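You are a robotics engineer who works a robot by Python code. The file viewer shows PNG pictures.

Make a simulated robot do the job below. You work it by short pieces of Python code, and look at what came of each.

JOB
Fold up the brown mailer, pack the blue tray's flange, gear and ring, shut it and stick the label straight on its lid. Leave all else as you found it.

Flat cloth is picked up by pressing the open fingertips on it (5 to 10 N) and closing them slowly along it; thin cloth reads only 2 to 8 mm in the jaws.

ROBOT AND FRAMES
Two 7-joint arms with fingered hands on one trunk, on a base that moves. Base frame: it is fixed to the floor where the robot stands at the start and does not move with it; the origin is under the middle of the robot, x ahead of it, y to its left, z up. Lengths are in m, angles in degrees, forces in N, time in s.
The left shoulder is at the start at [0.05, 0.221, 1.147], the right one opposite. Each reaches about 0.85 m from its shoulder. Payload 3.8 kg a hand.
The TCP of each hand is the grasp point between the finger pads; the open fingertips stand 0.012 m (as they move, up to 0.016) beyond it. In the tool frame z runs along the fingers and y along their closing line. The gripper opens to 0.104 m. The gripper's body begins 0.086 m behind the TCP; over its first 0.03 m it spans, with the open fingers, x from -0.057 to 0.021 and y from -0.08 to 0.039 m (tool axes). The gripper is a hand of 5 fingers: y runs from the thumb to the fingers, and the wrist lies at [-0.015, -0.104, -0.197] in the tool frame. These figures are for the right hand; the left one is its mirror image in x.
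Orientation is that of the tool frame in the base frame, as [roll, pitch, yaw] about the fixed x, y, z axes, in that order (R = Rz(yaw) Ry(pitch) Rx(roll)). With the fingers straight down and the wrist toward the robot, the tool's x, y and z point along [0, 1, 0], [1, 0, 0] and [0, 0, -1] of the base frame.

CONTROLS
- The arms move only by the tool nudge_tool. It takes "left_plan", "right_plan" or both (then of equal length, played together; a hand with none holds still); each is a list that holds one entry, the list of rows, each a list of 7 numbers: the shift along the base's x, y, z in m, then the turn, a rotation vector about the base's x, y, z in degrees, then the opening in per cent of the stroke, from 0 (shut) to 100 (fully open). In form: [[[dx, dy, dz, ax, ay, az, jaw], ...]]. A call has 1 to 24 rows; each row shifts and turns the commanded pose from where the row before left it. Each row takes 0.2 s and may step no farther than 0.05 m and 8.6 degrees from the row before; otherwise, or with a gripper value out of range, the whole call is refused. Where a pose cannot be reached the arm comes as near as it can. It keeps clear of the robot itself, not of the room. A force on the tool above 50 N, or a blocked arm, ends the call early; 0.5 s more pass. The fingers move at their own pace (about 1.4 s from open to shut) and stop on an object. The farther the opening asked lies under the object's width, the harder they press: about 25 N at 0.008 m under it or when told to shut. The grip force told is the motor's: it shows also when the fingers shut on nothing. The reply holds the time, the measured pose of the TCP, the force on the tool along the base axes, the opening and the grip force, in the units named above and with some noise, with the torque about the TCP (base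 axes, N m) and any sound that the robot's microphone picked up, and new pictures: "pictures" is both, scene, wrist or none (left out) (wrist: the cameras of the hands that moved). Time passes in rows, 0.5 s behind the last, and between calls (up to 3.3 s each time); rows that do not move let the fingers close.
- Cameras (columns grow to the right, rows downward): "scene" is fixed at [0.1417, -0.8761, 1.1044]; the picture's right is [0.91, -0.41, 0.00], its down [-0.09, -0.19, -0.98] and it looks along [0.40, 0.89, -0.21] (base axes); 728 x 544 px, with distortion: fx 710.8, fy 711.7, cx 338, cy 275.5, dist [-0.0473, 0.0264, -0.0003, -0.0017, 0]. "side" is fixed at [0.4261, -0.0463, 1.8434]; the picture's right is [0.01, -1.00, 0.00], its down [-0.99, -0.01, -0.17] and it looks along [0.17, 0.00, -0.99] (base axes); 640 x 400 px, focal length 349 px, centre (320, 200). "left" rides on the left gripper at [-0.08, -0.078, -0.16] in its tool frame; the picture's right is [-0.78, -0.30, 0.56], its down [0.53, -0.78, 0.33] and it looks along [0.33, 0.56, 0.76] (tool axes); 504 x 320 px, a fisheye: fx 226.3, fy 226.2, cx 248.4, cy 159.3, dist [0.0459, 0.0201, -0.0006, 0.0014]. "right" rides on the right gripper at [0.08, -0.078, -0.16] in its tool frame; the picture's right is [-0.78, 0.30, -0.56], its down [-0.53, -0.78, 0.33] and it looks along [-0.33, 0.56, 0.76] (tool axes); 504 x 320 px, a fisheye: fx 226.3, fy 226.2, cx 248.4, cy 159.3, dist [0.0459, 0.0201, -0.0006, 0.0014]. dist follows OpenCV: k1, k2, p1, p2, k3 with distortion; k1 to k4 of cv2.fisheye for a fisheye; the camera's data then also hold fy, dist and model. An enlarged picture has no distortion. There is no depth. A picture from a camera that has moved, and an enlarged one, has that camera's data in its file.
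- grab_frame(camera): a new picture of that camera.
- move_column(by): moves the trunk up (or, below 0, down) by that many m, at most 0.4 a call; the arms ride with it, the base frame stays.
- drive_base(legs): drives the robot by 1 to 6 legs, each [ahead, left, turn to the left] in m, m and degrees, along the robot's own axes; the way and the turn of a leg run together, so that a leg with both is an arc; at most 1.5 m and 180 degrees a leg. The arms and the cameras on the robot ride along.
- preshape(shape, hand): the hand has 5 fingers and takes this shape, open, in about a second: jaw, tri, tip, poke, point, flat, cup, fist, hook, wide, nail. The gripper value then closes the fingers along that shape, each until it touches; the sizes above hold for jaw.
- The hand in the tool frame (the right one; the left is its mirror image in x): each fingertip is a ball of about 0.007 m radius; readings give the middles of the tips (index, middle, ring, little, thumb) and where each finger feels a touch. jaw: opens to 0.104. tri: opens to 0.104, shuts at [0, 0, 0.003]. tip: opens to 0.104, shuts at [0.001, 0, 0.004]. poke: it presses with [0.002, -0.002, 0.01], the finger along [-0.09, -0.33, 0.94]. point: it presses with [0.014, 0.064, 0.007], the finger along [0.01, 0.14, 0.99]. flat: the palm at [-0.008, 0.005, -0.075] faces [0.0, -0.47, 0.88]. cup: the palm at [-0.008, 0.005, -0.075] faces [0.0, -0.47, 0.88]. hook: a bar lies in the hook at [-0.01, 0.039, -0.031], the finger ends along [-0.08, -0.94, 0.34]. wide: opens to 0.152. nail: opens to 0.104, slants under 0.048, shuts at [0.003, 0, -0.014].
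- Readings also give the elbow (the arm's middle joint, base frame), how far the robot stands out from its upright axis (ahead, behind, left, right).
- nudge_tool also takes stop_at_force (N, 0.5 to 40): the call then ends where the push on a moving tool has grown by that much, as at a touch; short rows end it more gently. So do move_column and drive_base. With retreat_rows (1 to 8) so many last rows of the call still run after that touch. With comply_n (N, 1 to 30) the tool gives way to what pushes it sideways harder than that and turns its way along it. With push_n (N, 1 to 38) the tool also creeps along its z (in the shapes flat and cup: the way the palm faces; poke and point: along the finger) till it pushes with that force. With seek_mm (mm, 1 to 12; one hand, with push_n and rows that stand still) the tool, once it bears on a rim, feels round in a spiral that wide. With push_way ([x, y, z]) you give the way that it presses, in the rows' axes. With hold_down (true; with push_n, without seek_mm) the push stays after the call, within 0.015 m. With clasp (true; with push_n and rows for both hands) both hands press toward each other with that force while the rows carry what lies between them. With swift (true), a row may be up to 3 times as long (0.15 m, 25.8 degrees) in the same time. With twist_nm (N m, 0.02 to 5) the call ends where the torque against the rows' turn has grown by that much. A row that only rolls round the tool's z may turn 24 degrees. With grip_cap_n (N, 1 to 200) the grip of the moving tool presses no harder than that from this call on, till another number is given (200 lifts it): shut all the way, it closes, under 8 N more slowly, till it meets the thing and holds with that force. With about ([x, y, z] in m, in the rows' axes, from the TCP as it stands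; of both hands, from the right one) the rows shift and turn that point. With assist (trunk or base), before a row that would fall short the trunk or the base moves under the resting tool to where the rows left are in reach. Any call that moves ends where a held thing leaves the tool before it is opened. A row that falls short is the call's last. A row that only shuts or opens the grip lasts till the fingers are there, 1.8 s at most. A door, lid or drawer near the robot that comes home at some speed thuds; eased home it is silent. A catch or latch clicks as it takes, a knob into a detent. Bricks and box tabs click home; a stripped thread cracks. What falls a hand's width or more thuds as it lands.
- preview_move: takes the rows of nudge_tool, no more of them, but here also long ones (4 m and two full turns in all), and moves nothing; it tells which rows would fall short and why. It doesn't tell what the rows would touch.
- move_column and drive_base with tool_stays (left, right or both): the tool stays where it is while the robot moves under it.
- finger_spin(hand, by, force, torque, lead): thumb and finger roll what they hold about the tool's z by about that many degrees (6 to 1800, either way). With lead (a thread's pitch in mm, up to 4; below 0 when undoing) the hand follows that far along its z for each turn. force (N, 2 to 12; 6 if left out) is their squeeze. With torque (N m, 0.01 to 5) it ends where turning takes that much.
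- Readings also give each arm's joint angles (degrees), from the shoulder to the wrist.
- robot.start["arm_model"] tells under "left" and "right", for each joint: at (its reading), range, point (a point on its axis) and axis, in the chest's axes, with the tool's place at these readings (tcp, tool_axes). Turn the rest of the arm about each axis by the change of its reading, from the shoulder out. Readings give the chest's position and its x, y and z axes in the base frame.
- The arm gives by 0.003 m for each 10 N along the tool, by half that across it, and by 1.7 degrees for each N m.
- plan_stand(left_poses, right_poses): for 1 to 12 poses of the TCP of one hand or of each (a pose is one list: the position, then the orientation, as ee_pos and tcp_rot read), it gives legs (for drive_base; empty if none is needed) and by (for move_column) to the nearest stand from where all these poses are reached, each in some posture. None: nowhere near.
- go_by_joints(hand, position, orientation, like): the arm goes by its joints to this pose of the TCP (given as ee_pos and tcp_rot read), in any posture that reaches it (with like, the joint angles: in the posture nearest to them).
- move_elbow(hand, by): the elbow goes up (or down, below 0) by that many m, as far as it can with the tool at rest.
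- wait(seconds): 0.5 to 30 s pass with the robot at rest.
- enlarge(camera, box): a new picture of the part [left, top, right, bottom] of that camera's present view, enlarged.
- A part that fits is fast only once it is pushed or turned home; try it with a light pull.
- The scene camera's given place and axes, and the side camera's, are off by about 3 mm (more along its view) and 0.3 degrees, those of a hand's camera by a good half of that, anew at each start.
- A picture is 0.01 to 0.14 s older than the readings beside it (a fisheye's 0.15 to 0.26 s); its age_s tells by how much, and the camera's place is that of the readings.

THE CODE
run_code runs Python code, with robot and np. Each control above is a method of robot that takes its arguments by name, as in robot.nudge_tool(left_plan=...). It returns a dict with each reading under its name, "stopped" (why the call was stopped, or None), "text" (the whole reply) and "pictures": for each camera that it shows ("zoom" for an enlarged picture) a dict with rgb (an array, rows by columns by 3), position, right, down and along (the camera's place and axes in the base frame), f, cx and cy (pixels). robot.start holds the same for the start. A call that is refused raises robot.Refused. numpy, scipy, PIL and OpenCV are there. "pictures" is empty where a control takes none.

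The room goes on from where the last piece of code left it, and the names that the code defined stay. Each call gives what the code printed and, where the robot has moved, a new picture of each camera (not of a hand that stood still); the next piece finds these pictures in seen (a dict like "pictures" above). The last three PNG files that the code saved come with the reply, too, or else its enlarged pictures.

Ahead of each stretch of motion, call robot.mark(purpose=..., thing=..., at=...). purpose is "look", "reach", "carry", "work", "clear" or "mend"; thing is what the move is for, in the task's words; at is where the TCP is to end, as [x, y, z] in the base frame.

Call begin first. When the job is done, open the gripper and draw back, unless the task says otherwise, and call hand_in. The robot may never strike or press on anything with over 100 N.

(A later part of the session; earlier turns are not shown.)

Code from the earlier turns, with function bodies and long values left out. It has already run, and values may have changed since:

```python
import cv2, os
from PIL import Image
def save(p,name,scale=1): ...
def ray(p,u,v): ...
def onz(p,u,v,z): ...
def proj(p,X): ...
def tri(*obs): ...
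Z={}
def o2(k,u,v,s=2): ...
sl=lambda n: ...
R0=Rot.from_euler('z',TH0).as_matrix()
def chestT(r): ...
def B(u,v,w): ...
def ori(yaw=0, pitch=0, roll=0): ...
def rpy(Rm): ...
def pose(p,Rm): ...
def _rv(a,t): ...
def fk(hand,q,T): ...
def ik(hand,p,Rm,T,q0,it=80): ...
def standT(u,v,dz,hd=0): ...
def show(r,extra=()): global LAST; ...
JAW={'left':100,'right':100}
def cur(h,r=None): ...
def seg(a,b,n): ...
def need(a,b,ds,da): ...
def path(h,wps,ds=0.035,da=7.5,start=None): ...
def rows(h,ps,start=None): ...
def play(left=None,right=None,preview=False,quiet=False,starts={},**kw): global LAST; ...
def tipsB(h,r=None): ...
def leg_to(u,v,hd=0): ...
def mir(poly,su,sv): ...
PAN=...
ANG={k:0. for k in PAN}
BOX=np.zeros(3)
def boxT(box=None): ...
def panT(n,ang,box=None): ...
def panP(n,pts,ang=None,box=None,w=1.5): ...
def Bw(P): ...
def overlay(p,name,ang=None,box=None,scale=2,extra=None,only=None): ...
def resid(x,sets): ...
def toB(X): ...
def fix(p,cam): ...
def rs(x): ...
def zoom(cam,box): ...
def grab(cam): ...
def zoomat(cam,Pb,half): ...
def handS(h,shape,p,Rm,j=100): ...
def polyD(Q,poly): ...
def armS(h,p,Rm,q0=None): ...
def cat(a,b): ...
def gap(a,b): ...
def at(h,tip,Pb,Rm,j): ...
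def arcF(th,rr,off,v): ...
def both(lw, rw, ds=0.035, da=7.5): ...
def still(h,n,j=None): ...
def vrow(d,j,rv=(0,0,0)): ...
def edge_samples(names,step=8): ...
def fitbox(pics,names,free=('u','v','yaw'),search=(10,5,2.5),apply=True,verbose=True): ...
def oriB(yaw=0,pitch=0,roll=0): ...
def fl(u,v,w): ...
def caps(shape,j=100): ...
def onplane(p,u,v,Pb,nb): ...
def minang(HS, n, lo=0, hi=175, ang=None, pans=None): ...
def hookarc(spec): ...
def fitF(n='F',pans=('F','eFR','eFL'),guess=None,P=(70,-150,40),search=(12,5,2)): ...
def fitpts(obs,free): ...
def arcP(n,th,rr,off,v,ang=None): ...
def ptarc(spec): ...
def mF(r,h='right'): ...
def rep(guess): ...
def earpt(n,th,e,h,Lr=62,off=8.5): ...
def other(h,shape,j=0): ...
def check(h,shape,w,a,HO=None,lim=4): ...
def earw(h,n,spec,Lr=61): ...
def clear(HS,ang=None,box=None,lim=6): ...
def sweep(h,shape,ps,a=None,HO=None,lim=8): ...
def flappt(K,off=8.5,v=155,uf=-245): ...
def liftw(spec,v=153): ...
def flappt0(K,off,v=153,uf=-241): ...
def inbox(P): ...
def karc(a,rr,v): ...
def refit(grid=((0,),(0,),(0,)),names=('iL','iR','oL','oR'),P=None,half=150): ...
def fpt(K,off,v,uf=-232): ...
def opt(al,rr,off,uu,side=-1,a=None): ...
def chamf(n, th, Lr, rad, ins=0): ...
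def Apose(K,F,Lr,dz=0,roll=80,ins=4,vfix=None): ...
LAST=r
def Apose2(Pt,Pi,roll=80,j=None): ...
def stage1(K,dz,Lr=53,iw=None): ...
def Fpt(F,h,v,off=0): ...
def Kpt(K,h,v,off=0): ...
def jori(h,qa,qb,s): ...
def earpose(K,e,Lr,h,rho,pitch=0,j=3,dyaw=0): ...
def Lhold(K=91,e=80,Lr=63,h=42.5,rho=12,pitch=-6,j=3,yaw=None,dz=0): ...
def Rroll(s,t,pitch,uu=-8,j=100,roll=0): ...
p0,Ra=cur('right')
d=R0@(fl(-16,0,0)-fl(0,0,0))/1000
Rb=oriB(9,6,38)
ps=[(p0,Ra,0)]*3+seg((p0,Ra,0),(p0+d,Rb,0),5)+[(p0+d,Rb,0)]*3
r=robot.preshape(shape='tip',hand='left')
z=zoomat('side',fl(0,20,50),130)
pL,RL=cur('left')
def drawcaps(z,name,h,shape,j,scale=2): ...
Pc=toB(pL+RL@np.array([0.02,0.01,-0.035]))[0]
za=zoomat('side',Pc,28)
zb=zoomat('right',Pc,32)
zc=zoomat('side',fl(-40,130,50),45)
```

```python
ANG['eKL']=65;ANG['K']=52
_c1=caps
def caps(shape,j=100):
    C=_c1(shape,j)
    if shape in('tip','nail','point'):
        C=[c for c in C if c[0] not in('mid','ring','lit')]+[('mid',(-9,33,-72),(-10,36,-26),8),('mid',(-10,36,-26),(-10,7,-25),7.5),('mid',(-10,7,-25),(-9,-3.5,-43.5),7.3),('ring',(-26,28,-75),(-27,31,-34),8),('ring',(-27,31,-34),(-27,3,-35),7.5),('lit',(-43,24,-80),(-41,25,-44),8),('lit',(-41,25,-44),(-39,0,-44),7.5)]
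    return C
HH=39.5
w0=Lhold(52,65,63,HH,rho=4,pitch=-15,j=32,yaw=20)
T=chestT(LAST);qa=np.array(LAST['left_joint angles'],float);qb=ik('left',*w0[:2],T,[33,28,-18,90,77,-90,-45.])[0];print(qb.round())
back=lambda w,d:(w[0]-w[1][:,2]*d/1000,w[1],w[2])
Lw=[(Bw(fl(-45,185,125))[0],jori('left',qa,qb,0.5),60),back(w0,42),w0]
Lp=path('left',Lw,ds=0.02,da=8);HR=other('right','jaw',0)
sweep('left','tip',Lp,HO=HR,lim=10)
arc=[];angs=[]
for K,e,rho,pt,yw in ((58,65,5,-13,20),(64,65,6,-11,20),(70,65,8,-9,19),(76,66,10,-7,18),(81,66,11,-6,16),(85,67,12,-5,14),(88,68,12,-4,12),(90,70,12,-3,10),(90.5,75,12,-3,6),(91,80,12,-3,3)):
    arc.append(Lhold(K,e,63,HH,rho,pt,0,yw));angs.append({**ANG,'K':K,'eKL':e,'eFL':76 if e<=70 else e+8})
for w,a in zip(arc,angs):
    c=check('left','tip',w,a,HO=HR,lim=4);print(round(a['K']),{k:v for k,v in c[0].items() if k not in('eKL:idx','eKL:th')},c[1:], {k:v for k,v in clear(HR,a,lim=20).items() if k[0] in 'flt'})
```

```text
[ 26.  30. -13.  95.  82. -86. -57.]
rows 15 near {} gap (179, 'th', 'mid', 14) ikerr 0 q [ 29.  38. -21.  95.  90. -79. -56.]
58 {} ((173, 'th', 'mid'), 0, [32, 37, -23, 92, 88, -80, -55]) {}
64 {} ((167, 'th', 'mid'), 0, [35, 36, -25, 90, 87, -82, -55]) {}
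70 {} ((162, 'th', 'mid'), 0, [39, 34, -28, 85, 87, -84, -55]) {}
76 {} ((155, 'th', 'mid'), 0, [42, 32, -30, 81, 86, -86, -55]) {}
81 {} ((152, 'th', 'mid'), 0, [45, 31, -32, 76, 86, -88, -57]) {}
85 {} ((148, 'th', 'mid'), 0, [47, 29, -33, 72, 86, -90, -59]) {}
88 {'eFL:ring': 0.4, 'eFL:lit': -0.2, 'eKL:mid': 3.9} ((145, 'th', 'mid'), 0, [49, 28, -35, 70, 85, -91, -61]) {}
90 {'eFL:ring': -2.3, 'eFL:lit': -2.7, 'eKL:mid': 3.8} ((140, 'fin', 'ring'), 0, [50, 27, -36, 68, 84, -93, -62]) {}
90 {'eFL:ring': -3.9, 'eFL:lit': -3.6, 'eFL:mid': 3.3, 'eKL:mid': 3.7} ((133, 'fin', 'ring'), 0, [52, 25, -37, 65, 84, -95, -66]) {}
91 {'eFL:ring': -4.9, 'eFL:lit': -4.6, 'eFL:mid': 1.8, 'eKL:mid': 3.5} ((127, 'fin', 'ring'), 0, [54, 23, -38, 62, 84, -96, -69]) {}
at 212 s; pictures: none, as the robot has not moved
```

```python
robot.mark(purpose='reach',thing='brown mailer: back-left ear',at=w0[0].tolist())
r=play(left=Lp+[Lp[-1]]);print(mF(r,'left'),mF(r,'right'))
zc=zoomat('side',fl(-40,130,50),55);overlay(zc,'/tmp/c.png',scale=2,only=['floor','K','eKL','eFL','F'],extra=tipsB('left')[[0,4]])
zb=zoomat('right',fl(-40,130,55),45);overlay(zb,'/tmp/b.png',scale=2,only=['floor','K','eKL','eFL','F'],extra=tipsB('left')[[0,4]])
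zl=zoomat('left',toB(w0[0])[0],70);overlay(zl,'/tmp/l.png',scale=2,only=['floor','K','eKL','eFL','F'],extra=tipsB('left')[[0,4]])
```

```text
t 215.2 stopped: None
  left B [-70.1 153.7  70. ] F [-0.8  0.2 -0.2] w 0.0319 g 0.2 tip q [ 28.  38. -21.  96.  90. -79. -56.]
     idx [-65.7 130.4  72.8] thumb [-74.8 175.9  59.8]
  right B [ 42.3 -42.2  62.9] F [ 2.4 -0.6  9.3] w 0.0 g 21.7 jaw q [ 46.  34. -48.  90.  55. -50.  52.]
     idx [ 45.2 -35.6  62.9] thumb [ 31.5 -38.8  62.5]
  * right_still pressing with 9
  * right_touch [[0.0072, -0.0009, 0.0046], [-0.0101, -0.0038, 0.0011], [-0.027, -0.0045, 0.0009], None, [0.0006, -0.0052, 0.0026]]
  * left joints allow a turn about the tool's z of [130.0, -130.0]
None None
at 215 s; pictures: scene, left, side, c.png, b.png, l.png
```

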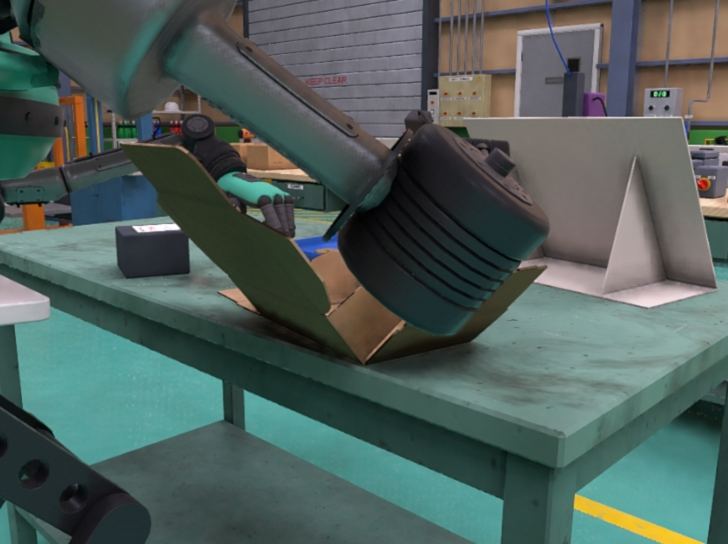

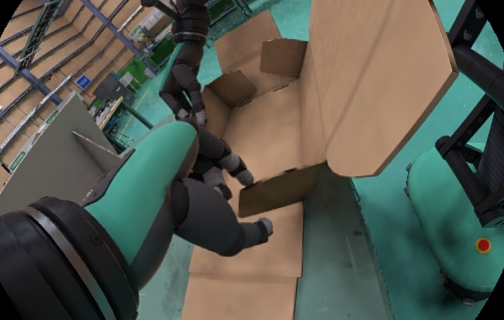

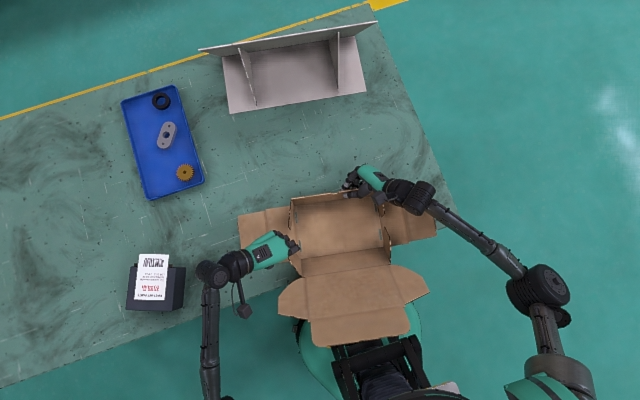

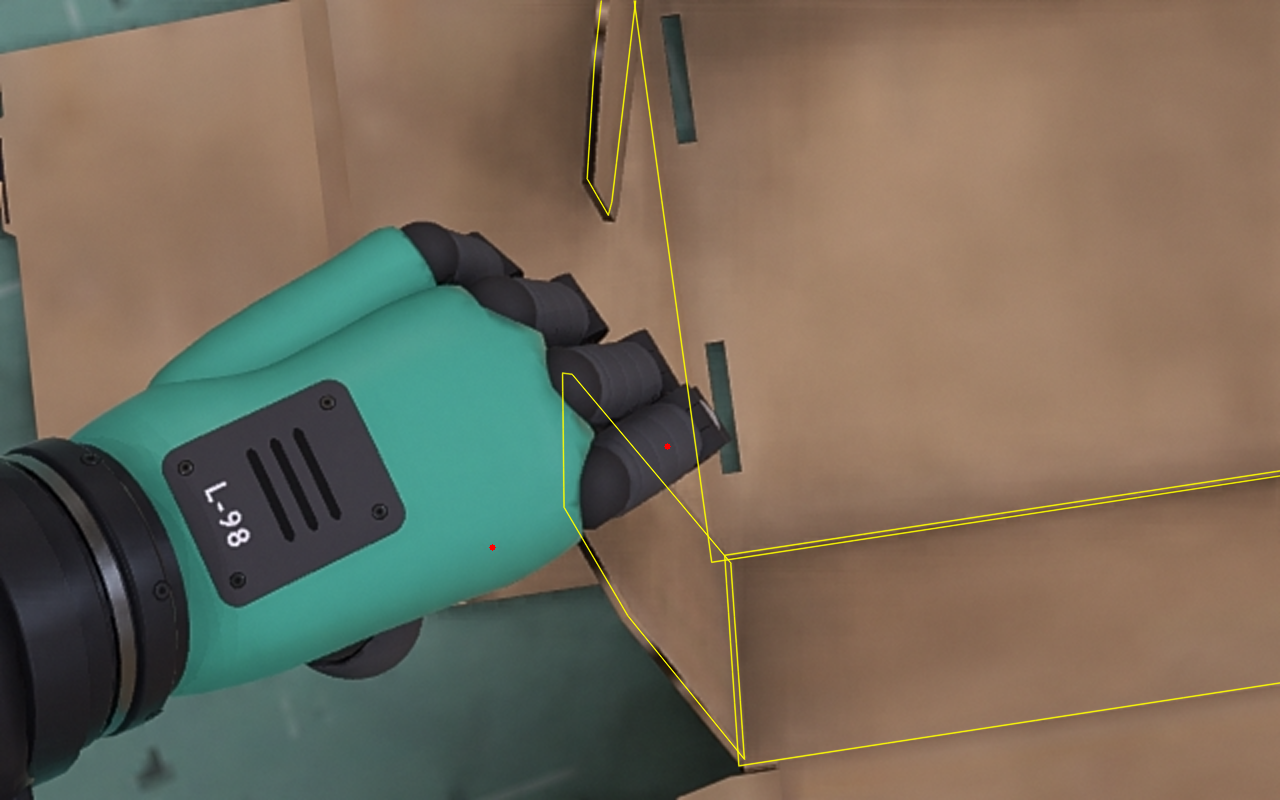

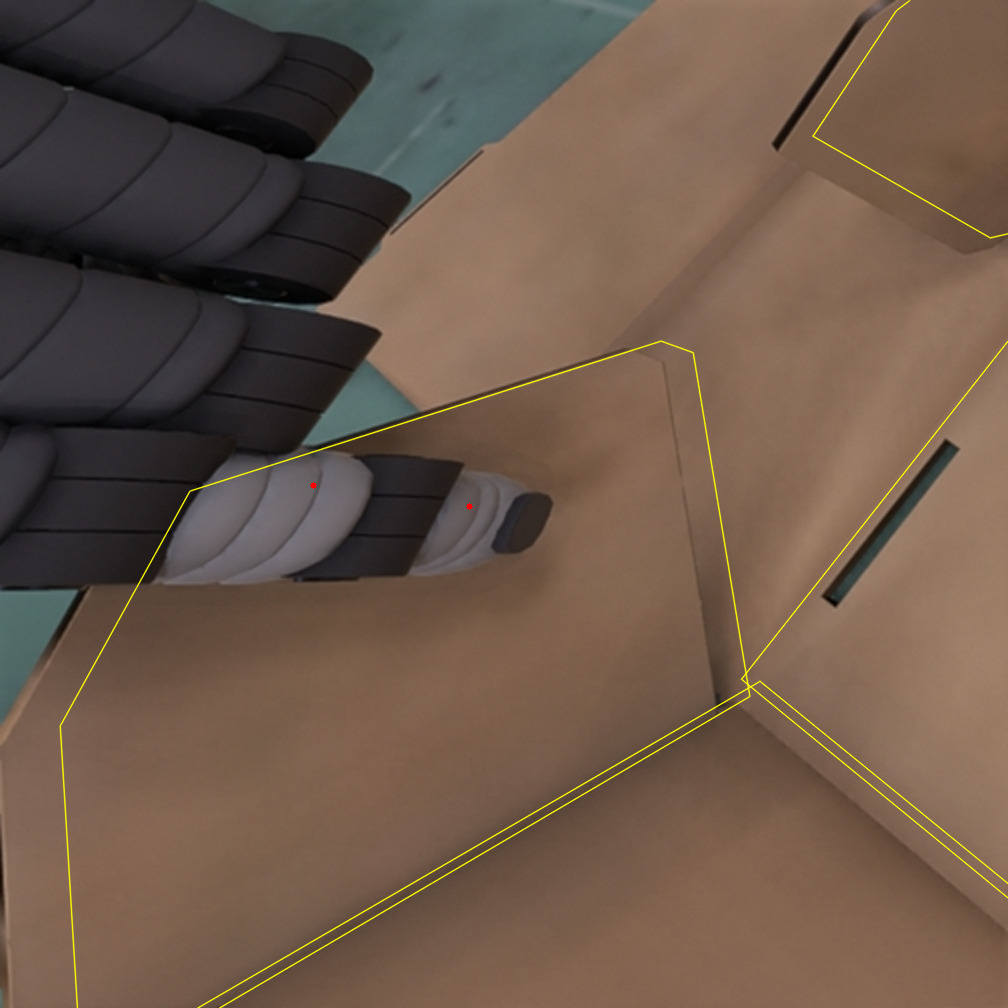

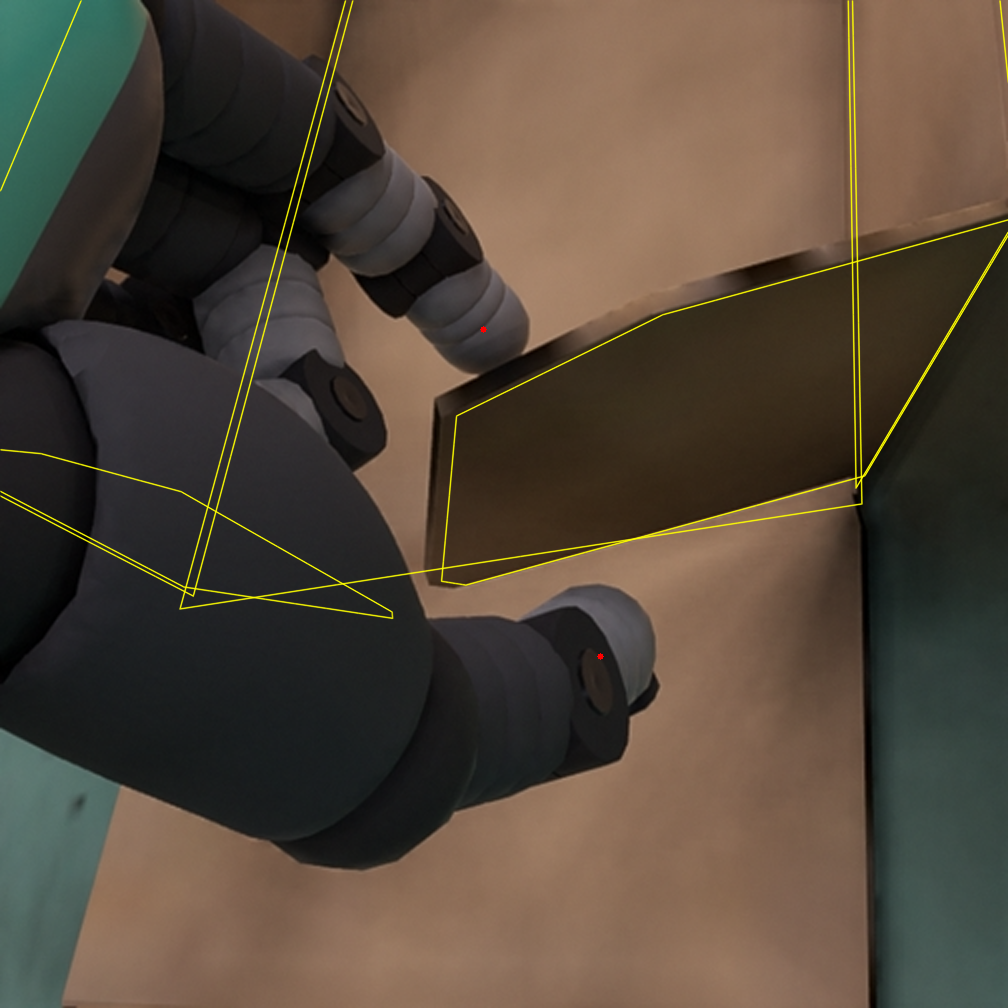

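```python
robot.mark(purpose='work',thing='brown mailer: back wall',at=arc[7][0].tolist())
ps=[(w0[0],w0[1],0)]+arc[:8]+[arc[7]]*2
r=play(left=ps,starts={'left':w0},grip_cap_n=20);w1=arc[7];print(mF(r,'left'),mF(r,'right'))
ANG['K']=89;ANG['eKL']=70
z=zoomat('side',fl(0,20,50),110)
overlay(z,'/tmp/s.png',scale=2,extra=tipsB('left')[[0,4]])
zb=zoomat('right',fl(0,130,55),55);overlay(zb,'/tmp/b.png',scale=2,only=['floor','K','eKL','eFL','F'],extra=tipsB('left')[[0,4]])
print(inbox(tipsB('left')).round(1),inbox(tipsB('right')).round(1))
```

```text
t 218.3 stopped: None
  left B [-33.3 140.7  46.5] F [-3.8  0.1  6.6] w 0.0 g 19.9 tip q [ 49.  26. -34.  70.  84. -93. -62.]
     idx [-35.6 136.7  43.6] thumb [-34.6 147.6  43.5]
  right B [ 41.7 -42.1  62.3] F [ 2.2 -0.3  9. ] w 0.0 g 21.6 jaw q [ 46.  34. -48.  90.  55. -50.  52.]
     idx [ 44.9 -35.7  62. ] thumb [ 32.  -40.3  61. ]
  * left_mean force [-4.6, -1.03, 7.27]
  * left_touch [[-0.002, 0.0008, 0.0047], None, [0.0324, 0.0165, -0.0298], None, [-0.001, -0.0033, 0.002]]
  * right_mean force [1.76, 0.62, 8.9]
  * right_still pressing with 9
  * right_touch [[0.0059, -0.001, 0.0044], [-0.0101, -0.0029, 0.0016], [-0.0263, -0.0051, 0.0015], None, [0.0, -0.0047, 0.0018]]
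  * left joints allow a turn about the tool's z of [50.0, -230.0]
[-4.69  0.45  7.27] [1.87 0.04 8.9 ]
[[-22.6 134.5  43.6]
 [ -1.5 147.3 102.4]
 [ 16.  154.8 105.4]
 [ 27.3 156.  108.1]
 [-23.3 145.3  43.5]] [[ 83.7 -23.4  62. ]
 [ 83.9 -36.5  54.6]
 [ 83.  -51.4  45.7]
 [ 88.2 -70.1  45.6]
 [ 71.7 -29.9  61. ]]
at 218 s; pictures: scene, left, side, s.png, b.png
```

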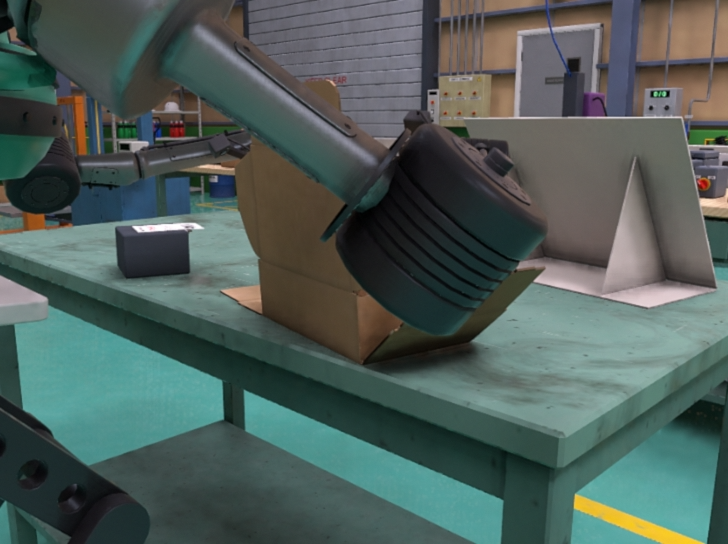

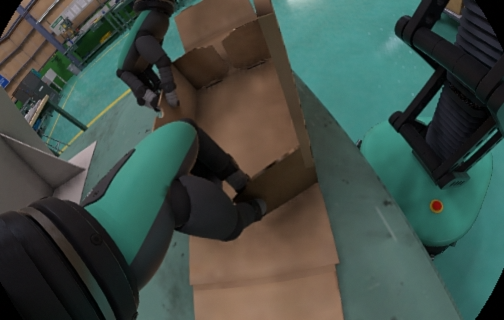

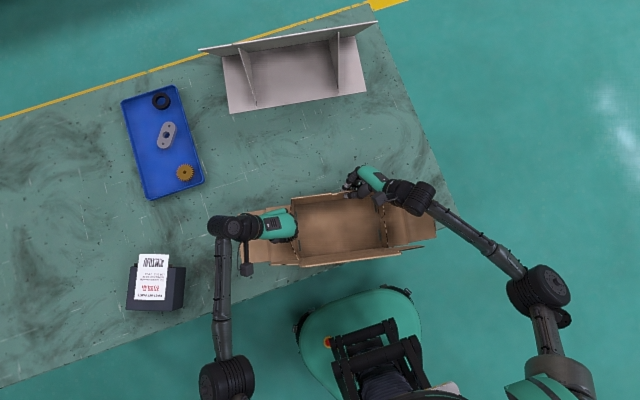

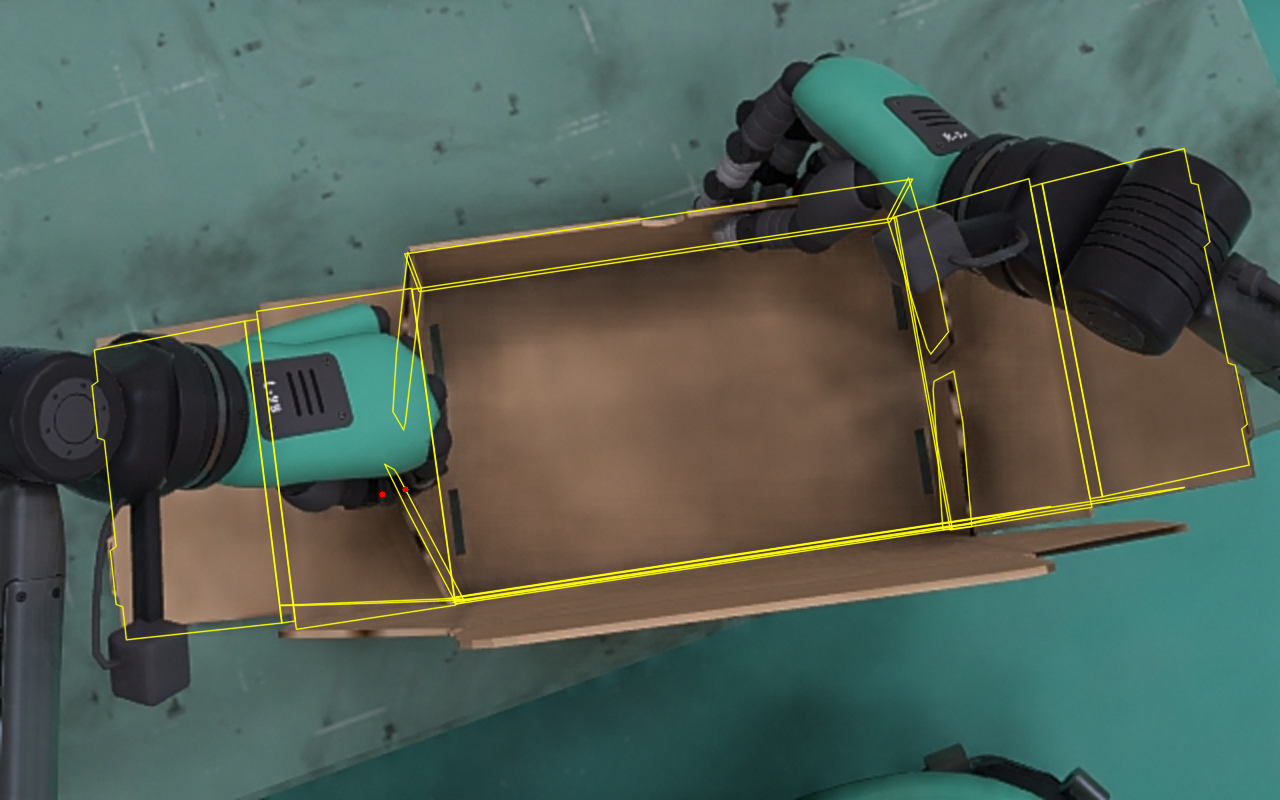

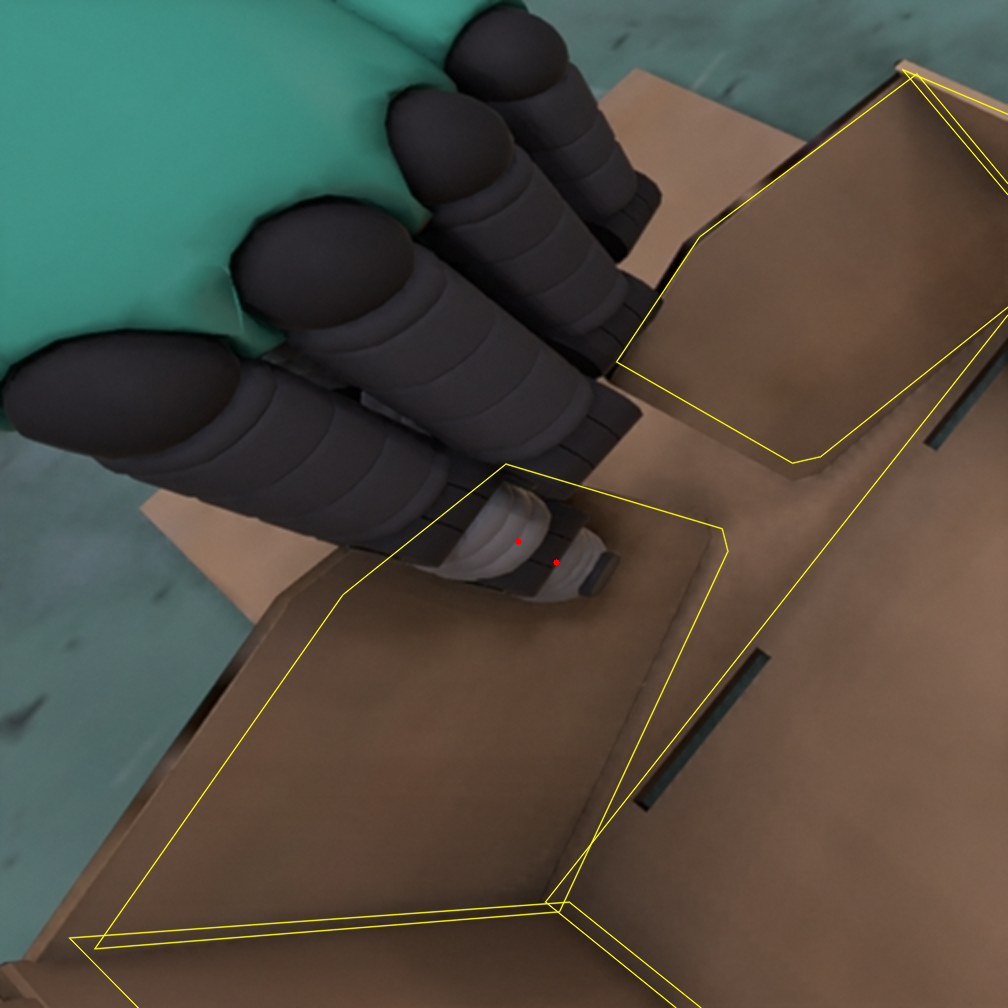

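```python
def toppts(z,K):
    a={**ANG,'K':K};return (proj(z,Bw(np.vstack([panP('tuck',[(-374.7,87),(-374.7,-87)],a),panP('fR',[(-273,-178)],a),panP('fL',[(-273,178)],a)])))*2).round()
fitbox([z],['floor','oL','iL'],free=('u','v','yaw'),search=(5,3,2))
for K in (83,85,87,89): print(K,toppts(z,K).tolist())
ANG['K']=84.5
overlay(z,'/tmp/s.png',scale=2)
overlay(grab('left'),'/tmp/l.png',scale=2)
```

```text
fit {'u': -33.29, 'v': 1.33, 'yaw': -9.77} n [25] med 0.18
83 [[509.0, 681.0], [1019.0, 611.0], [1188.0, 548.0], [279.0, 654.0]]
85 [[505.0, 650.0], [1014.0, 580.0], [1186.0, 531.0], [277.0, 636.0]]
87 [[501.0, 619.0], [1009.0, 549.0], [1183.0, 514.0], [275.0, 618.0]]
89 [[497.0, 588.0], [1004.0, 519.0], [1180.0, 496.0], [273.0, 601.0]]
at 218 s; pictures: s.png, l.png
```

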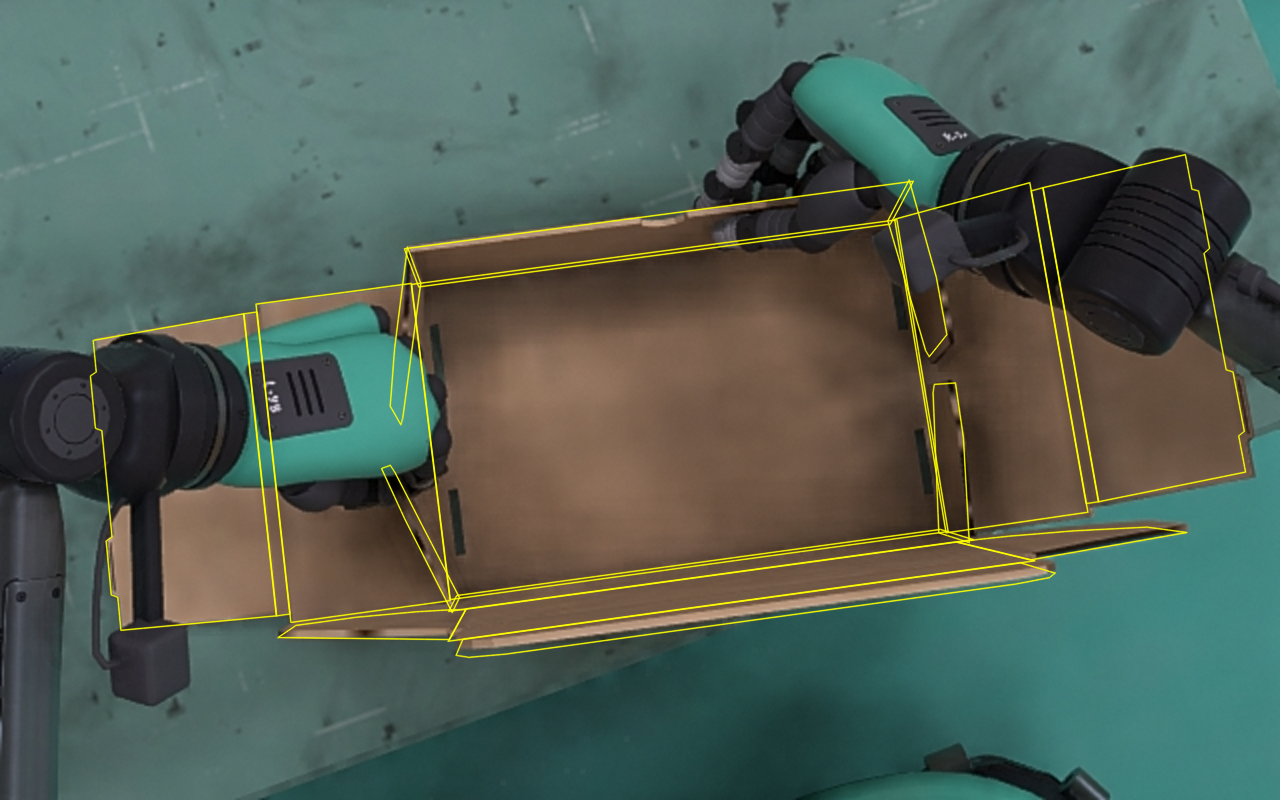

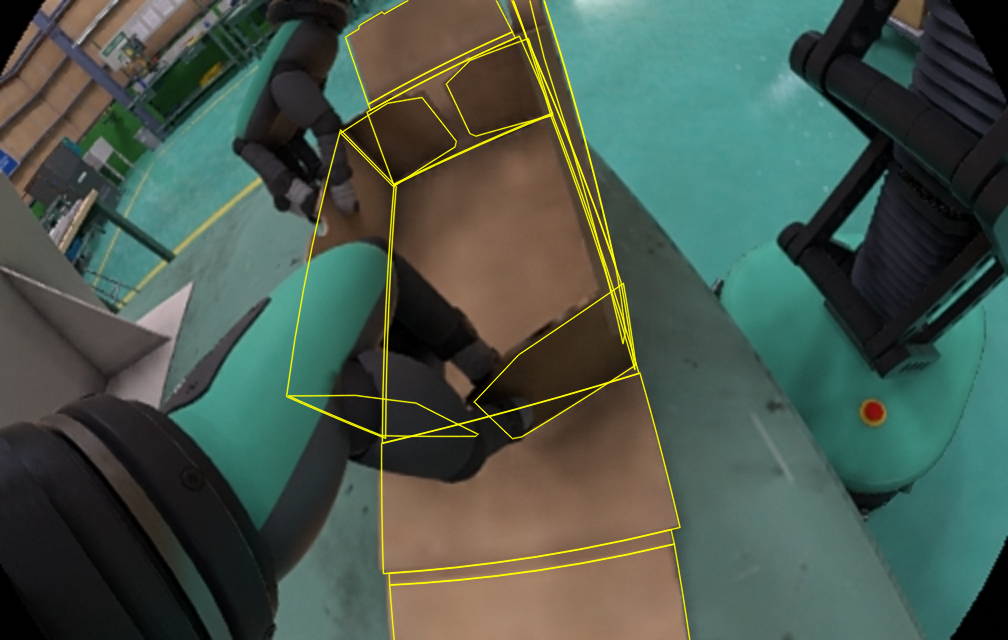

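```python
Rm=oriB(-90+3,-3,-11)
w2=(w1[0]+R0@(fl(-0.5,-9,-3)-fl(0,0,0))/1000,Rm,0)
robot.mark(purpose='work',thing='brown mailer: back wall',at=w2[0].tolist())
r=play(left=seg(w1,w2,3)+[w2]*2,starts={'left':w1},grip_cap_n=15);w1=w2;print(mF(r,'left'),mF(r,'right'))
print(inbox(tipsB('left')).round(1))
zb=zoomat('right',fl(0,130,55),55);overlay(zb,'/tmp/b.png',scale=2,only=['floor','K','eKL','eFL','F'],extra=tipsB('left')[[0,4]])
z=zoomat('side',fl(0,20,50),110);overlay(z,'/tmp/s.png',scale=2)
```

```text
t 219.5 stopped: None
  left B [-31.8 132.1  46.7] F [-0.   0.9 11.2] w 0.0 g 15.4 tip q [ 52.  24. -36.  65.  84. -96. -69.]
     idx [-34.6 128.5  43.8] thumb [-32.1 140.1  43.1]
  right B [ 41.7 -42.1  62.3] F [ 0.6 -0.3  7.6] w 0.0 g 22.5 jaw q [ 46.  34. -48.  90.  55. -50.  52.]
     idx [ 44.9 -35.7  62. ] thumb [ 30.8 -41.   60.8]
  * left_mean force [0.11, -0.01, 11.2]
  * left_touch [[-0.0029, 0.0015, 0.0042], None, [0.032, 0.0112, -0.0345], None, [-0.0003, -0.0026, 0.003]]
  * right_mean force [0.81, 0.87, 8.68]
  * right_still pressing with 9
  * right_touch [[0.0061, -0.0014, 0.0053], [-0.0097, -0.0031, 0.002], [-0.0271, -0.0049, 0.0016], None, [-0.0001, -0.0044, 0.0016]]
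  * left joints allow a turn about the tool's z of [50.0, -230.0]
[ 0.1  -0.04 11.2 ] [1.04 0.57 8.68]
[[-22.8 125.1  43.8]
 [ -1.5 135.3 103. ]
 [ 15.6 140.2 106.5]
 [ 28.  140.6 109.2]
 [-22.4 137.   43.1]]
at 220 s; pictures: scene, left, side, b.png, s.png
```

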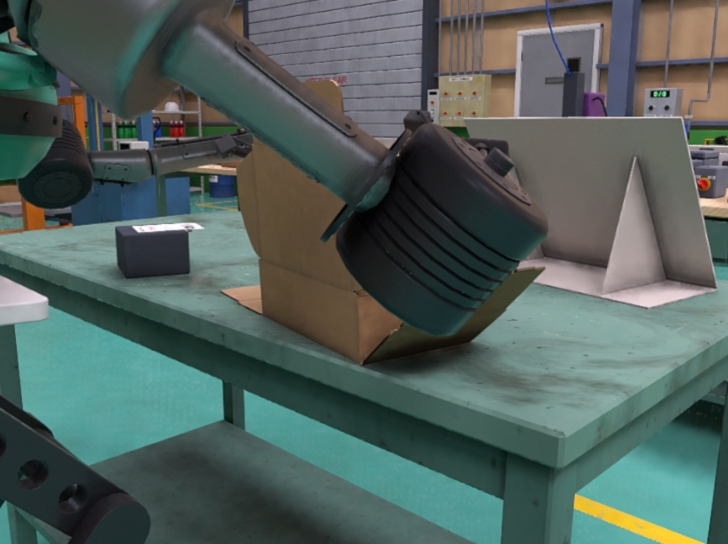

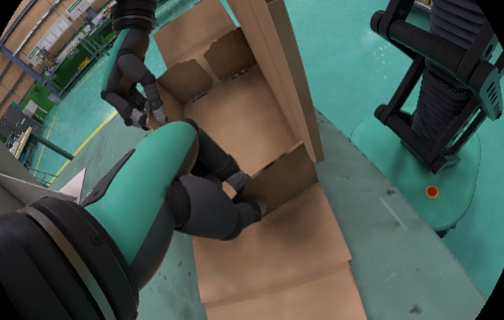

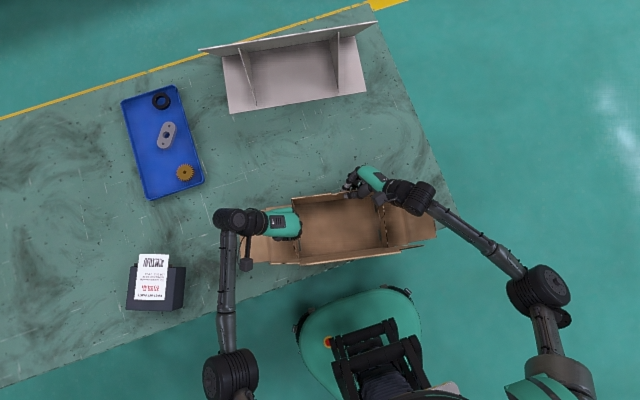

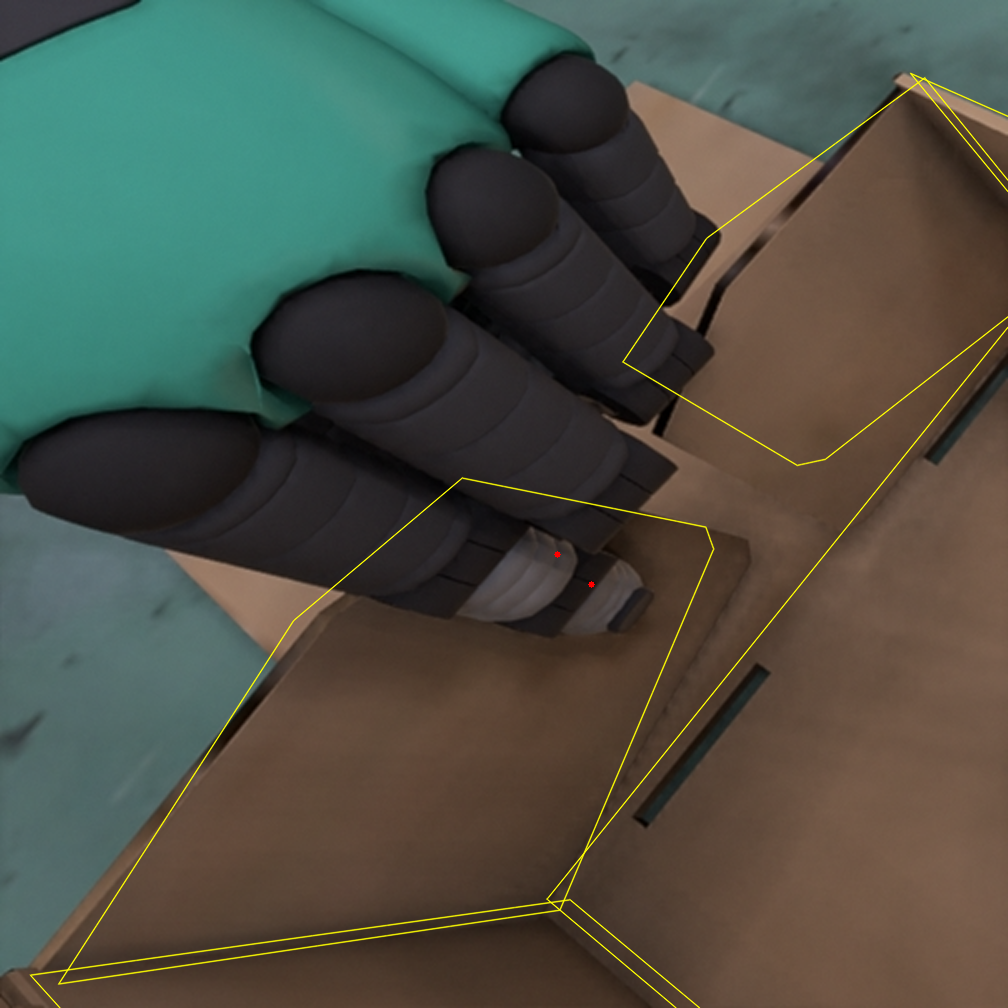

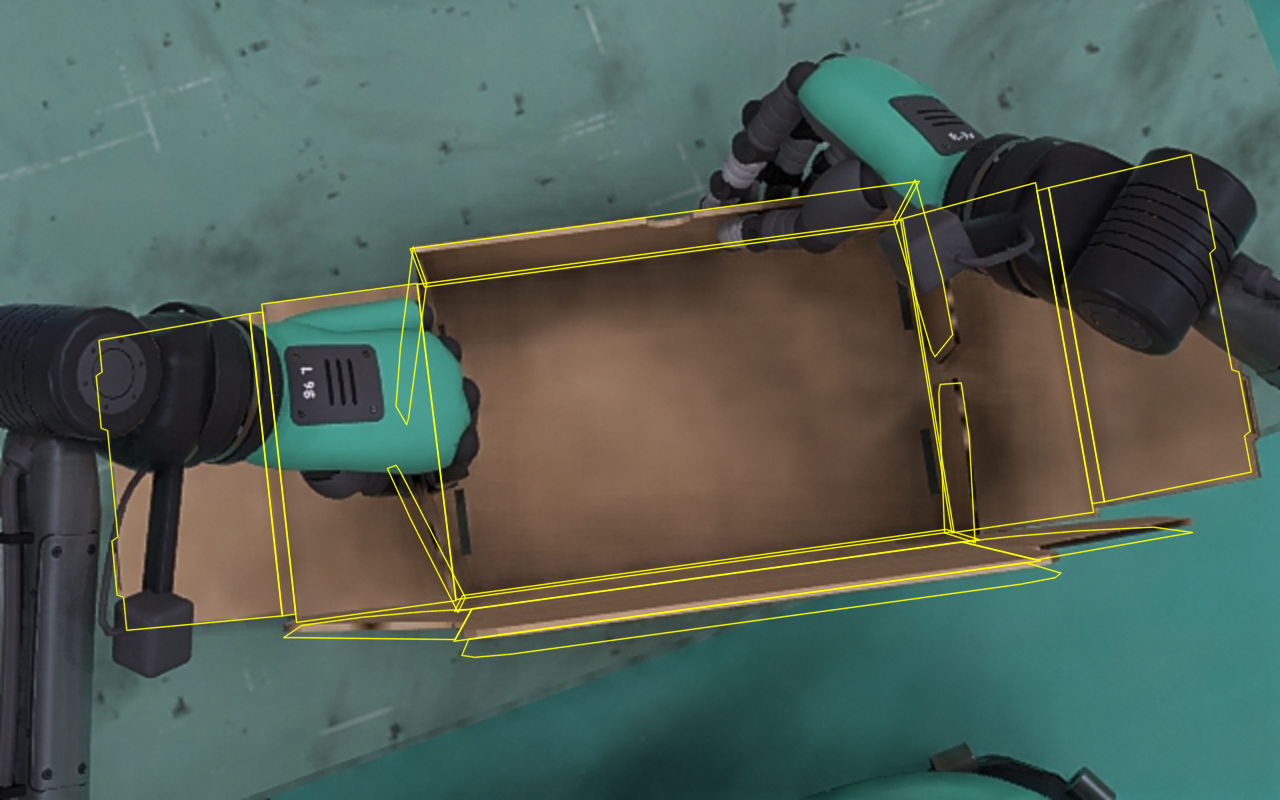

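```python
ANG.update(K=86,F=88,eKL=78,eFL=88,eFR=82,eKR=82);BOX[:]=[-33.3,1.2,-9.8]
def rollpose(h,al,phi,r,pitch,j=None,gap=3,uu=-2,extra=0,lean=0,dyaw=0):
    sd=-1 if h=='right' else 1;n='R' if sd<0 else 'L'
    a={**ANG,'o'+n:al,'s'+n:phi/2,'i'+n:phi/2}
    if al>60: a['eF'+n]=a['eK'+n]=90
    P=opt(al,83.7+r,8.8-extra,uu,sd,a)
    Rm=oriB(-sd*90+dyaw,pitch,-sd*lean)
    if j is None:
        s=121.5-sd*inbox(P)[0][1];span=(s+9+gap)/np.cos(np.radians(pitch));j=float(np.clip((span-15)/1.04,0,100))
    return at(h,(-3,7+0.52*j,3.5),P,Rm,j),a
RP=[(43,2,64,-40,100),(52,2,64,-40,100),(61,2,63,-40,100),(70,2,63,-40,100),(78,2,62,-40,100),(85,2,62,-40,100),(90,3,62,-40,100),(90,12,62,-37,100),(90,22,62,-34,100),(90,32,62,-30,100),(90,42,62,-26,97),(90,52,61,-22,93),(90,62,61,-18,88),(90,72,60,-15,82),
    (90,82,60,-13,75),(90,92,60,-11,69),(90,102,59,-10,64),(90,112,58,-10,None),(90,122,57,-10,None),(90,132,57,-10,None),(90,141,56,-10,None),(90,150,55,-10,None),(90,158,54,-10,None),(90,166,53,-10,None),(90,173,52,-10,None),(90,180,51,-10,None)]
HL=other('left','tip',0);q=np.array([18,48,-16,93,124,-67,-80.])
for t in RP:
    w,a=rollpose('right',*t);A,q,e=armS('right',*w[:2],q);HA=cat(handS('right','jaw',*w),A)
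    print(t[:2],inbox(toB(w[0]))[0].round(),round(w[2]),{k:v for k,v in clear(HA,a,lim=9).items() if k!='iR:fin' or v<-1.5},gap(HL,HA)[0],round(e*1000),q.round().astype(int).tolist())
```

```text
(43, 2) [  -5. -282.   62.] 100 {} 316 0 [18, 50, -13, 74, 129, -84, -94]
(52, 2) [  -5. -265.   79.] 100 {} 301 0 [18, 51, -13, 78, 129, -81, -91]
(61, 2) [  -5. -246.   92.] 100 {} 283 0 [19, 51, -13, 82, 129, -78, -88]
(70, 2) [  -5. -225.  102.] 100 {} 264 0 [19, 50, -14, 85, 128, -76, -85]
(78, 2) [  -5. -206.  108.] 100 {} 246 0 [20, 49, -15, 87, 127, -73, -83]
(85, 2) [  -5. -188.  111.] 100 {} 229 0 [21, 48, -17, 89, 125, -71, -81]
(90, 3) [  -5. -174.  112.] 100 {} 215 0 [22, 48, -18, 90, 124, -70, -80]
(90, 12) [  -5. -166.  115.] 100 {} 205 0 [24, 48, -20, 92, 121, -68, -77]
(90, 22) [  -5. -156.  116.] 100 {} 194 0 [26, 49, -22, 94, 118, -67, -73]
(90, 32) [  -5. -147.  116.] 100 {} 182 0 [29, 49, -25, 95, 114, -66, -69]
(90, 42) [  -5. -137.  115.] 97 {} 172 0 [32, 49, -28, 97, 110, -66, -64]
(90, 52) [  -5. -129.  112.] 93 {} 163 0 [35, 48, -32, 98, 105, -66, -60]
(90, 62) [  -5. -120.  108.] 88 {} 154 0 [39, 47, -35, 98, 101, -66, -55]
(90, 72) [  -5. -112.  101.] 82 {} 148 0 [41, 46, -38, 98, 97, -67, -53]
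(90, 82) [  -5. -105.   94.] 75 {} 142 0 [42, 45, -40, 98, 94, -67, -51]
(90, 92) [ -5. -99.  85.] 69 {} 139 0 [43, 44, -41, 97, 92, -67, -49]
(90, 102) [ -5. -97.  76.] 64 {'oR:th': 5.3, 'sR:th': 7.5} 138 0 [43, 43, -42, 96, 90, -67, -49]
(90, 112) [ -5. -96.  66.] 58 {'eKR:th': 5.6, 'oR:th': 1.6, 'sR:th': 4.4} 140 0 [42, 43, -43, 96, 90, -66, -50]
(90, 122) [ -5. -98.  56.] 55 {'eKR:th': 5.4, 'oR:th': 1.6, 'sR:th': 7.5} 143 0 [42, 43, -43, 95, 90, -66, -52]
(90, 132) [  -5. -101.   47.] 50 {'eKR:th': 5.2, 'oR:th': 1.6} 145 0 [41, 43, -43, 94, 90, -65, -53]
(90, 141) [  -5. -104.   41.] 44 {'eKR:th': 5.1, 'oR:th': 1.6} 149 0 [40, 43, -43, 94, 90, -65, -54]
(90, 150) [  -5. -107.   36.] 38 {'eKR:th': 5.0, 'oR:th': 1.6} 153 0 [40, 43, -43, 93, 91, -64, -55]
(90, 158) [  -5. -110.   33.] 31 {'eKR:th': 5.0, 'oR:th': 1.6} 158 0 [39, 43, -43, 93, 91, -64, -55]
(90, 166) [  -5. -114.   30.] 24 {'eKR:th': 5.0, 'oR:th': 1.6} 163 0 [39, 44, -42, 93, 91, -64, -56]
(90, 173) [  -5. -117.   29.] 18 {'eFR:fin': 5.9, 'eKR:fin': 9.0, 'eKR:th': 5.0, 'oR:th': 1.6} 167 0 [39, 44, -42, 93, 91, -64, -57]
(90, 180) [  -5. -120.   29.] 12 {'eFR:fin': -0.4, 'eKR:fin': 2.7, 'eKR:th': 5.0, 'oR:fin': 2.8, 'oR:th': 1.6, 'sR:fin': 7.8, 'iR:fin': -3.7, 'iR:th': 8.1} 171 0 [38, 44, -42, 93, 92, -64, -57]
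at 220 s; pictures: none, as the robot has not moved
```

```python
wS,aS=rollpose('right',43,2,64,-40,100,extra=-7)
T=chestT(LAST);qa=np.array(LAST['right_joint angles'],float);qb=ik('right',*wS[:2],T,[18,50,-13,74,129,-84,-94.])[0]
p0,Ra=cur('right')
Rw=[(Bw(fl(88,-58,108))[0],Ra,45),(Bw(fl(72,-165,146))[0],jori('right',qa,qb,0.25),55),(Bw(fl(25,-285,140))[0],jori('right',qa,qb,0.6),80),(Bw(fl(-2,-322,72))[0],jori('right',qa,qb,0.9),100),wS]
Rp=[(p0,Ra,45)]+path('right',Rw,ds=0.04,da=8,start=(p0,Ra,45))
sweep('right','jaw',Rp[1:],HO=HL,lim=14)
res=play(right=Rp,preview=True)
```

```text
rows 16 near {'iR:fin': (9.4, 15), 'table:th': (10.7, 15)} gap (140, 'ring', 'th', 0) ikerr 0 q [ 19.  51. -14.  73. 130. -84. -95.]
PREVIEW every row is in reach
right fingertips at the last pose, as now bent (base frame): [[0.558, -0.377, 0.899], [0.573, -0.377, 0.9], [0.59, -0.377, 0.9], [0.606, -0.381, 0.91], [0.564, -0.386, 0.891]]
at 220 s; pictures: scene, side
```

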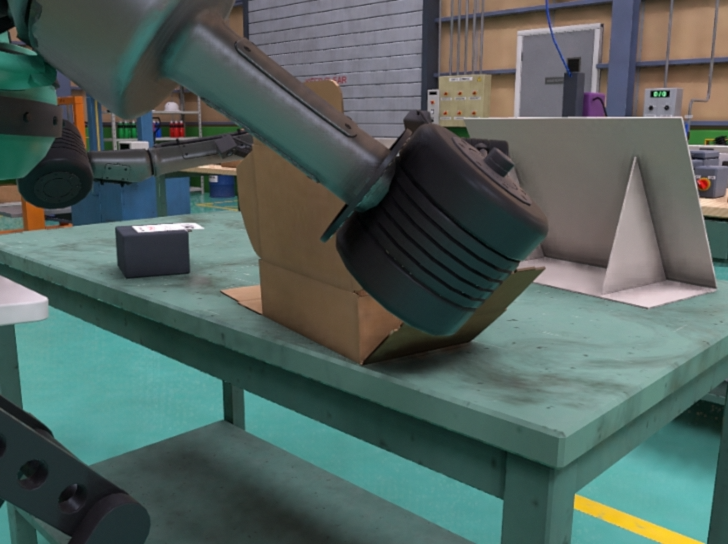

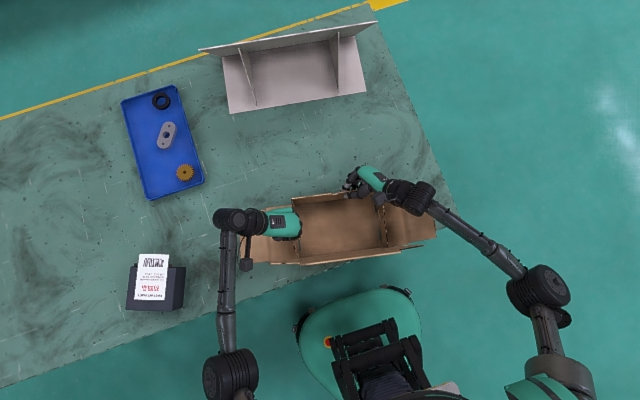

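```python
robot.mark(purpose='clear',thing='brown mailer: front wall',at=p0.tolist())
r=robot.nudge_tool(right_plan=[[[0,0,0,0,0,0,45]]],grip_cap_n=200);JAW['right']=45;show(r)
print(inbox(tipsB('left')).round(1))
z=zoomat('side',fl(0,20,50),110)
fitbox([z],['floor','F','oL','iL'],free=('u','v','yaw','F'),search=(5,3,2));overlay(z,'/tmp/s.png',scale=2)
zb=zoomat('right',fl(0,130,55),55);overlay(zb,'/tmp/b.png',scale=2,only=['floor','K','eKL','eFL','F'],extra=tipsB('left')[[0,4]])
```

```text
t 221.9 stopped: None
  left B [-32.  132.5  46.2] F [-0.4  0.4 10.9] w 0.0 g 15.0 tip q [ 52.  24. -36.  65.  84. -96. -69.]
     idx [-36.2 127.3  42.6] thumb [-33.  139.3  42.8]
  right B [ 41.3 -43.1  57.6] F [-0.4 -0.3 -0.5] w 0.0471 g 0.0 jaw q [ 45.  34. -49.  89.  55. -50.  52.]
     idx [ 72.4 -35.8  55.4] thumb [ 10.2 -41.4  58.9]
  * left_mean force [-0.01, -0.48, 11.22]
  * left_touch [[-0.0031, 0.0009, 0.0039], None, [0.0317, 0.0122, -0.0348], None, [0.0006, -0.0027, 0.0031]]
  * right_mean force [0.42, 0.23, 1.74]
  * right joints allow a turn about the tool's z of [110.0, -90.0]
[[-24.3 123.7  42.6]
 [ -1.8 135.9 102.5]
 [ 15.3 140.7 106. ]
 [ 27.7 141.2 108.7]
 [-23.2 136.1  42.8]]
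fit {'u': -33.44, 'v': 0.99, 'yaw': -9.8, 'F': 88.09} n [41] med 0.17
at 222 s; pictures: scene, right, side, s.png, b.png
```

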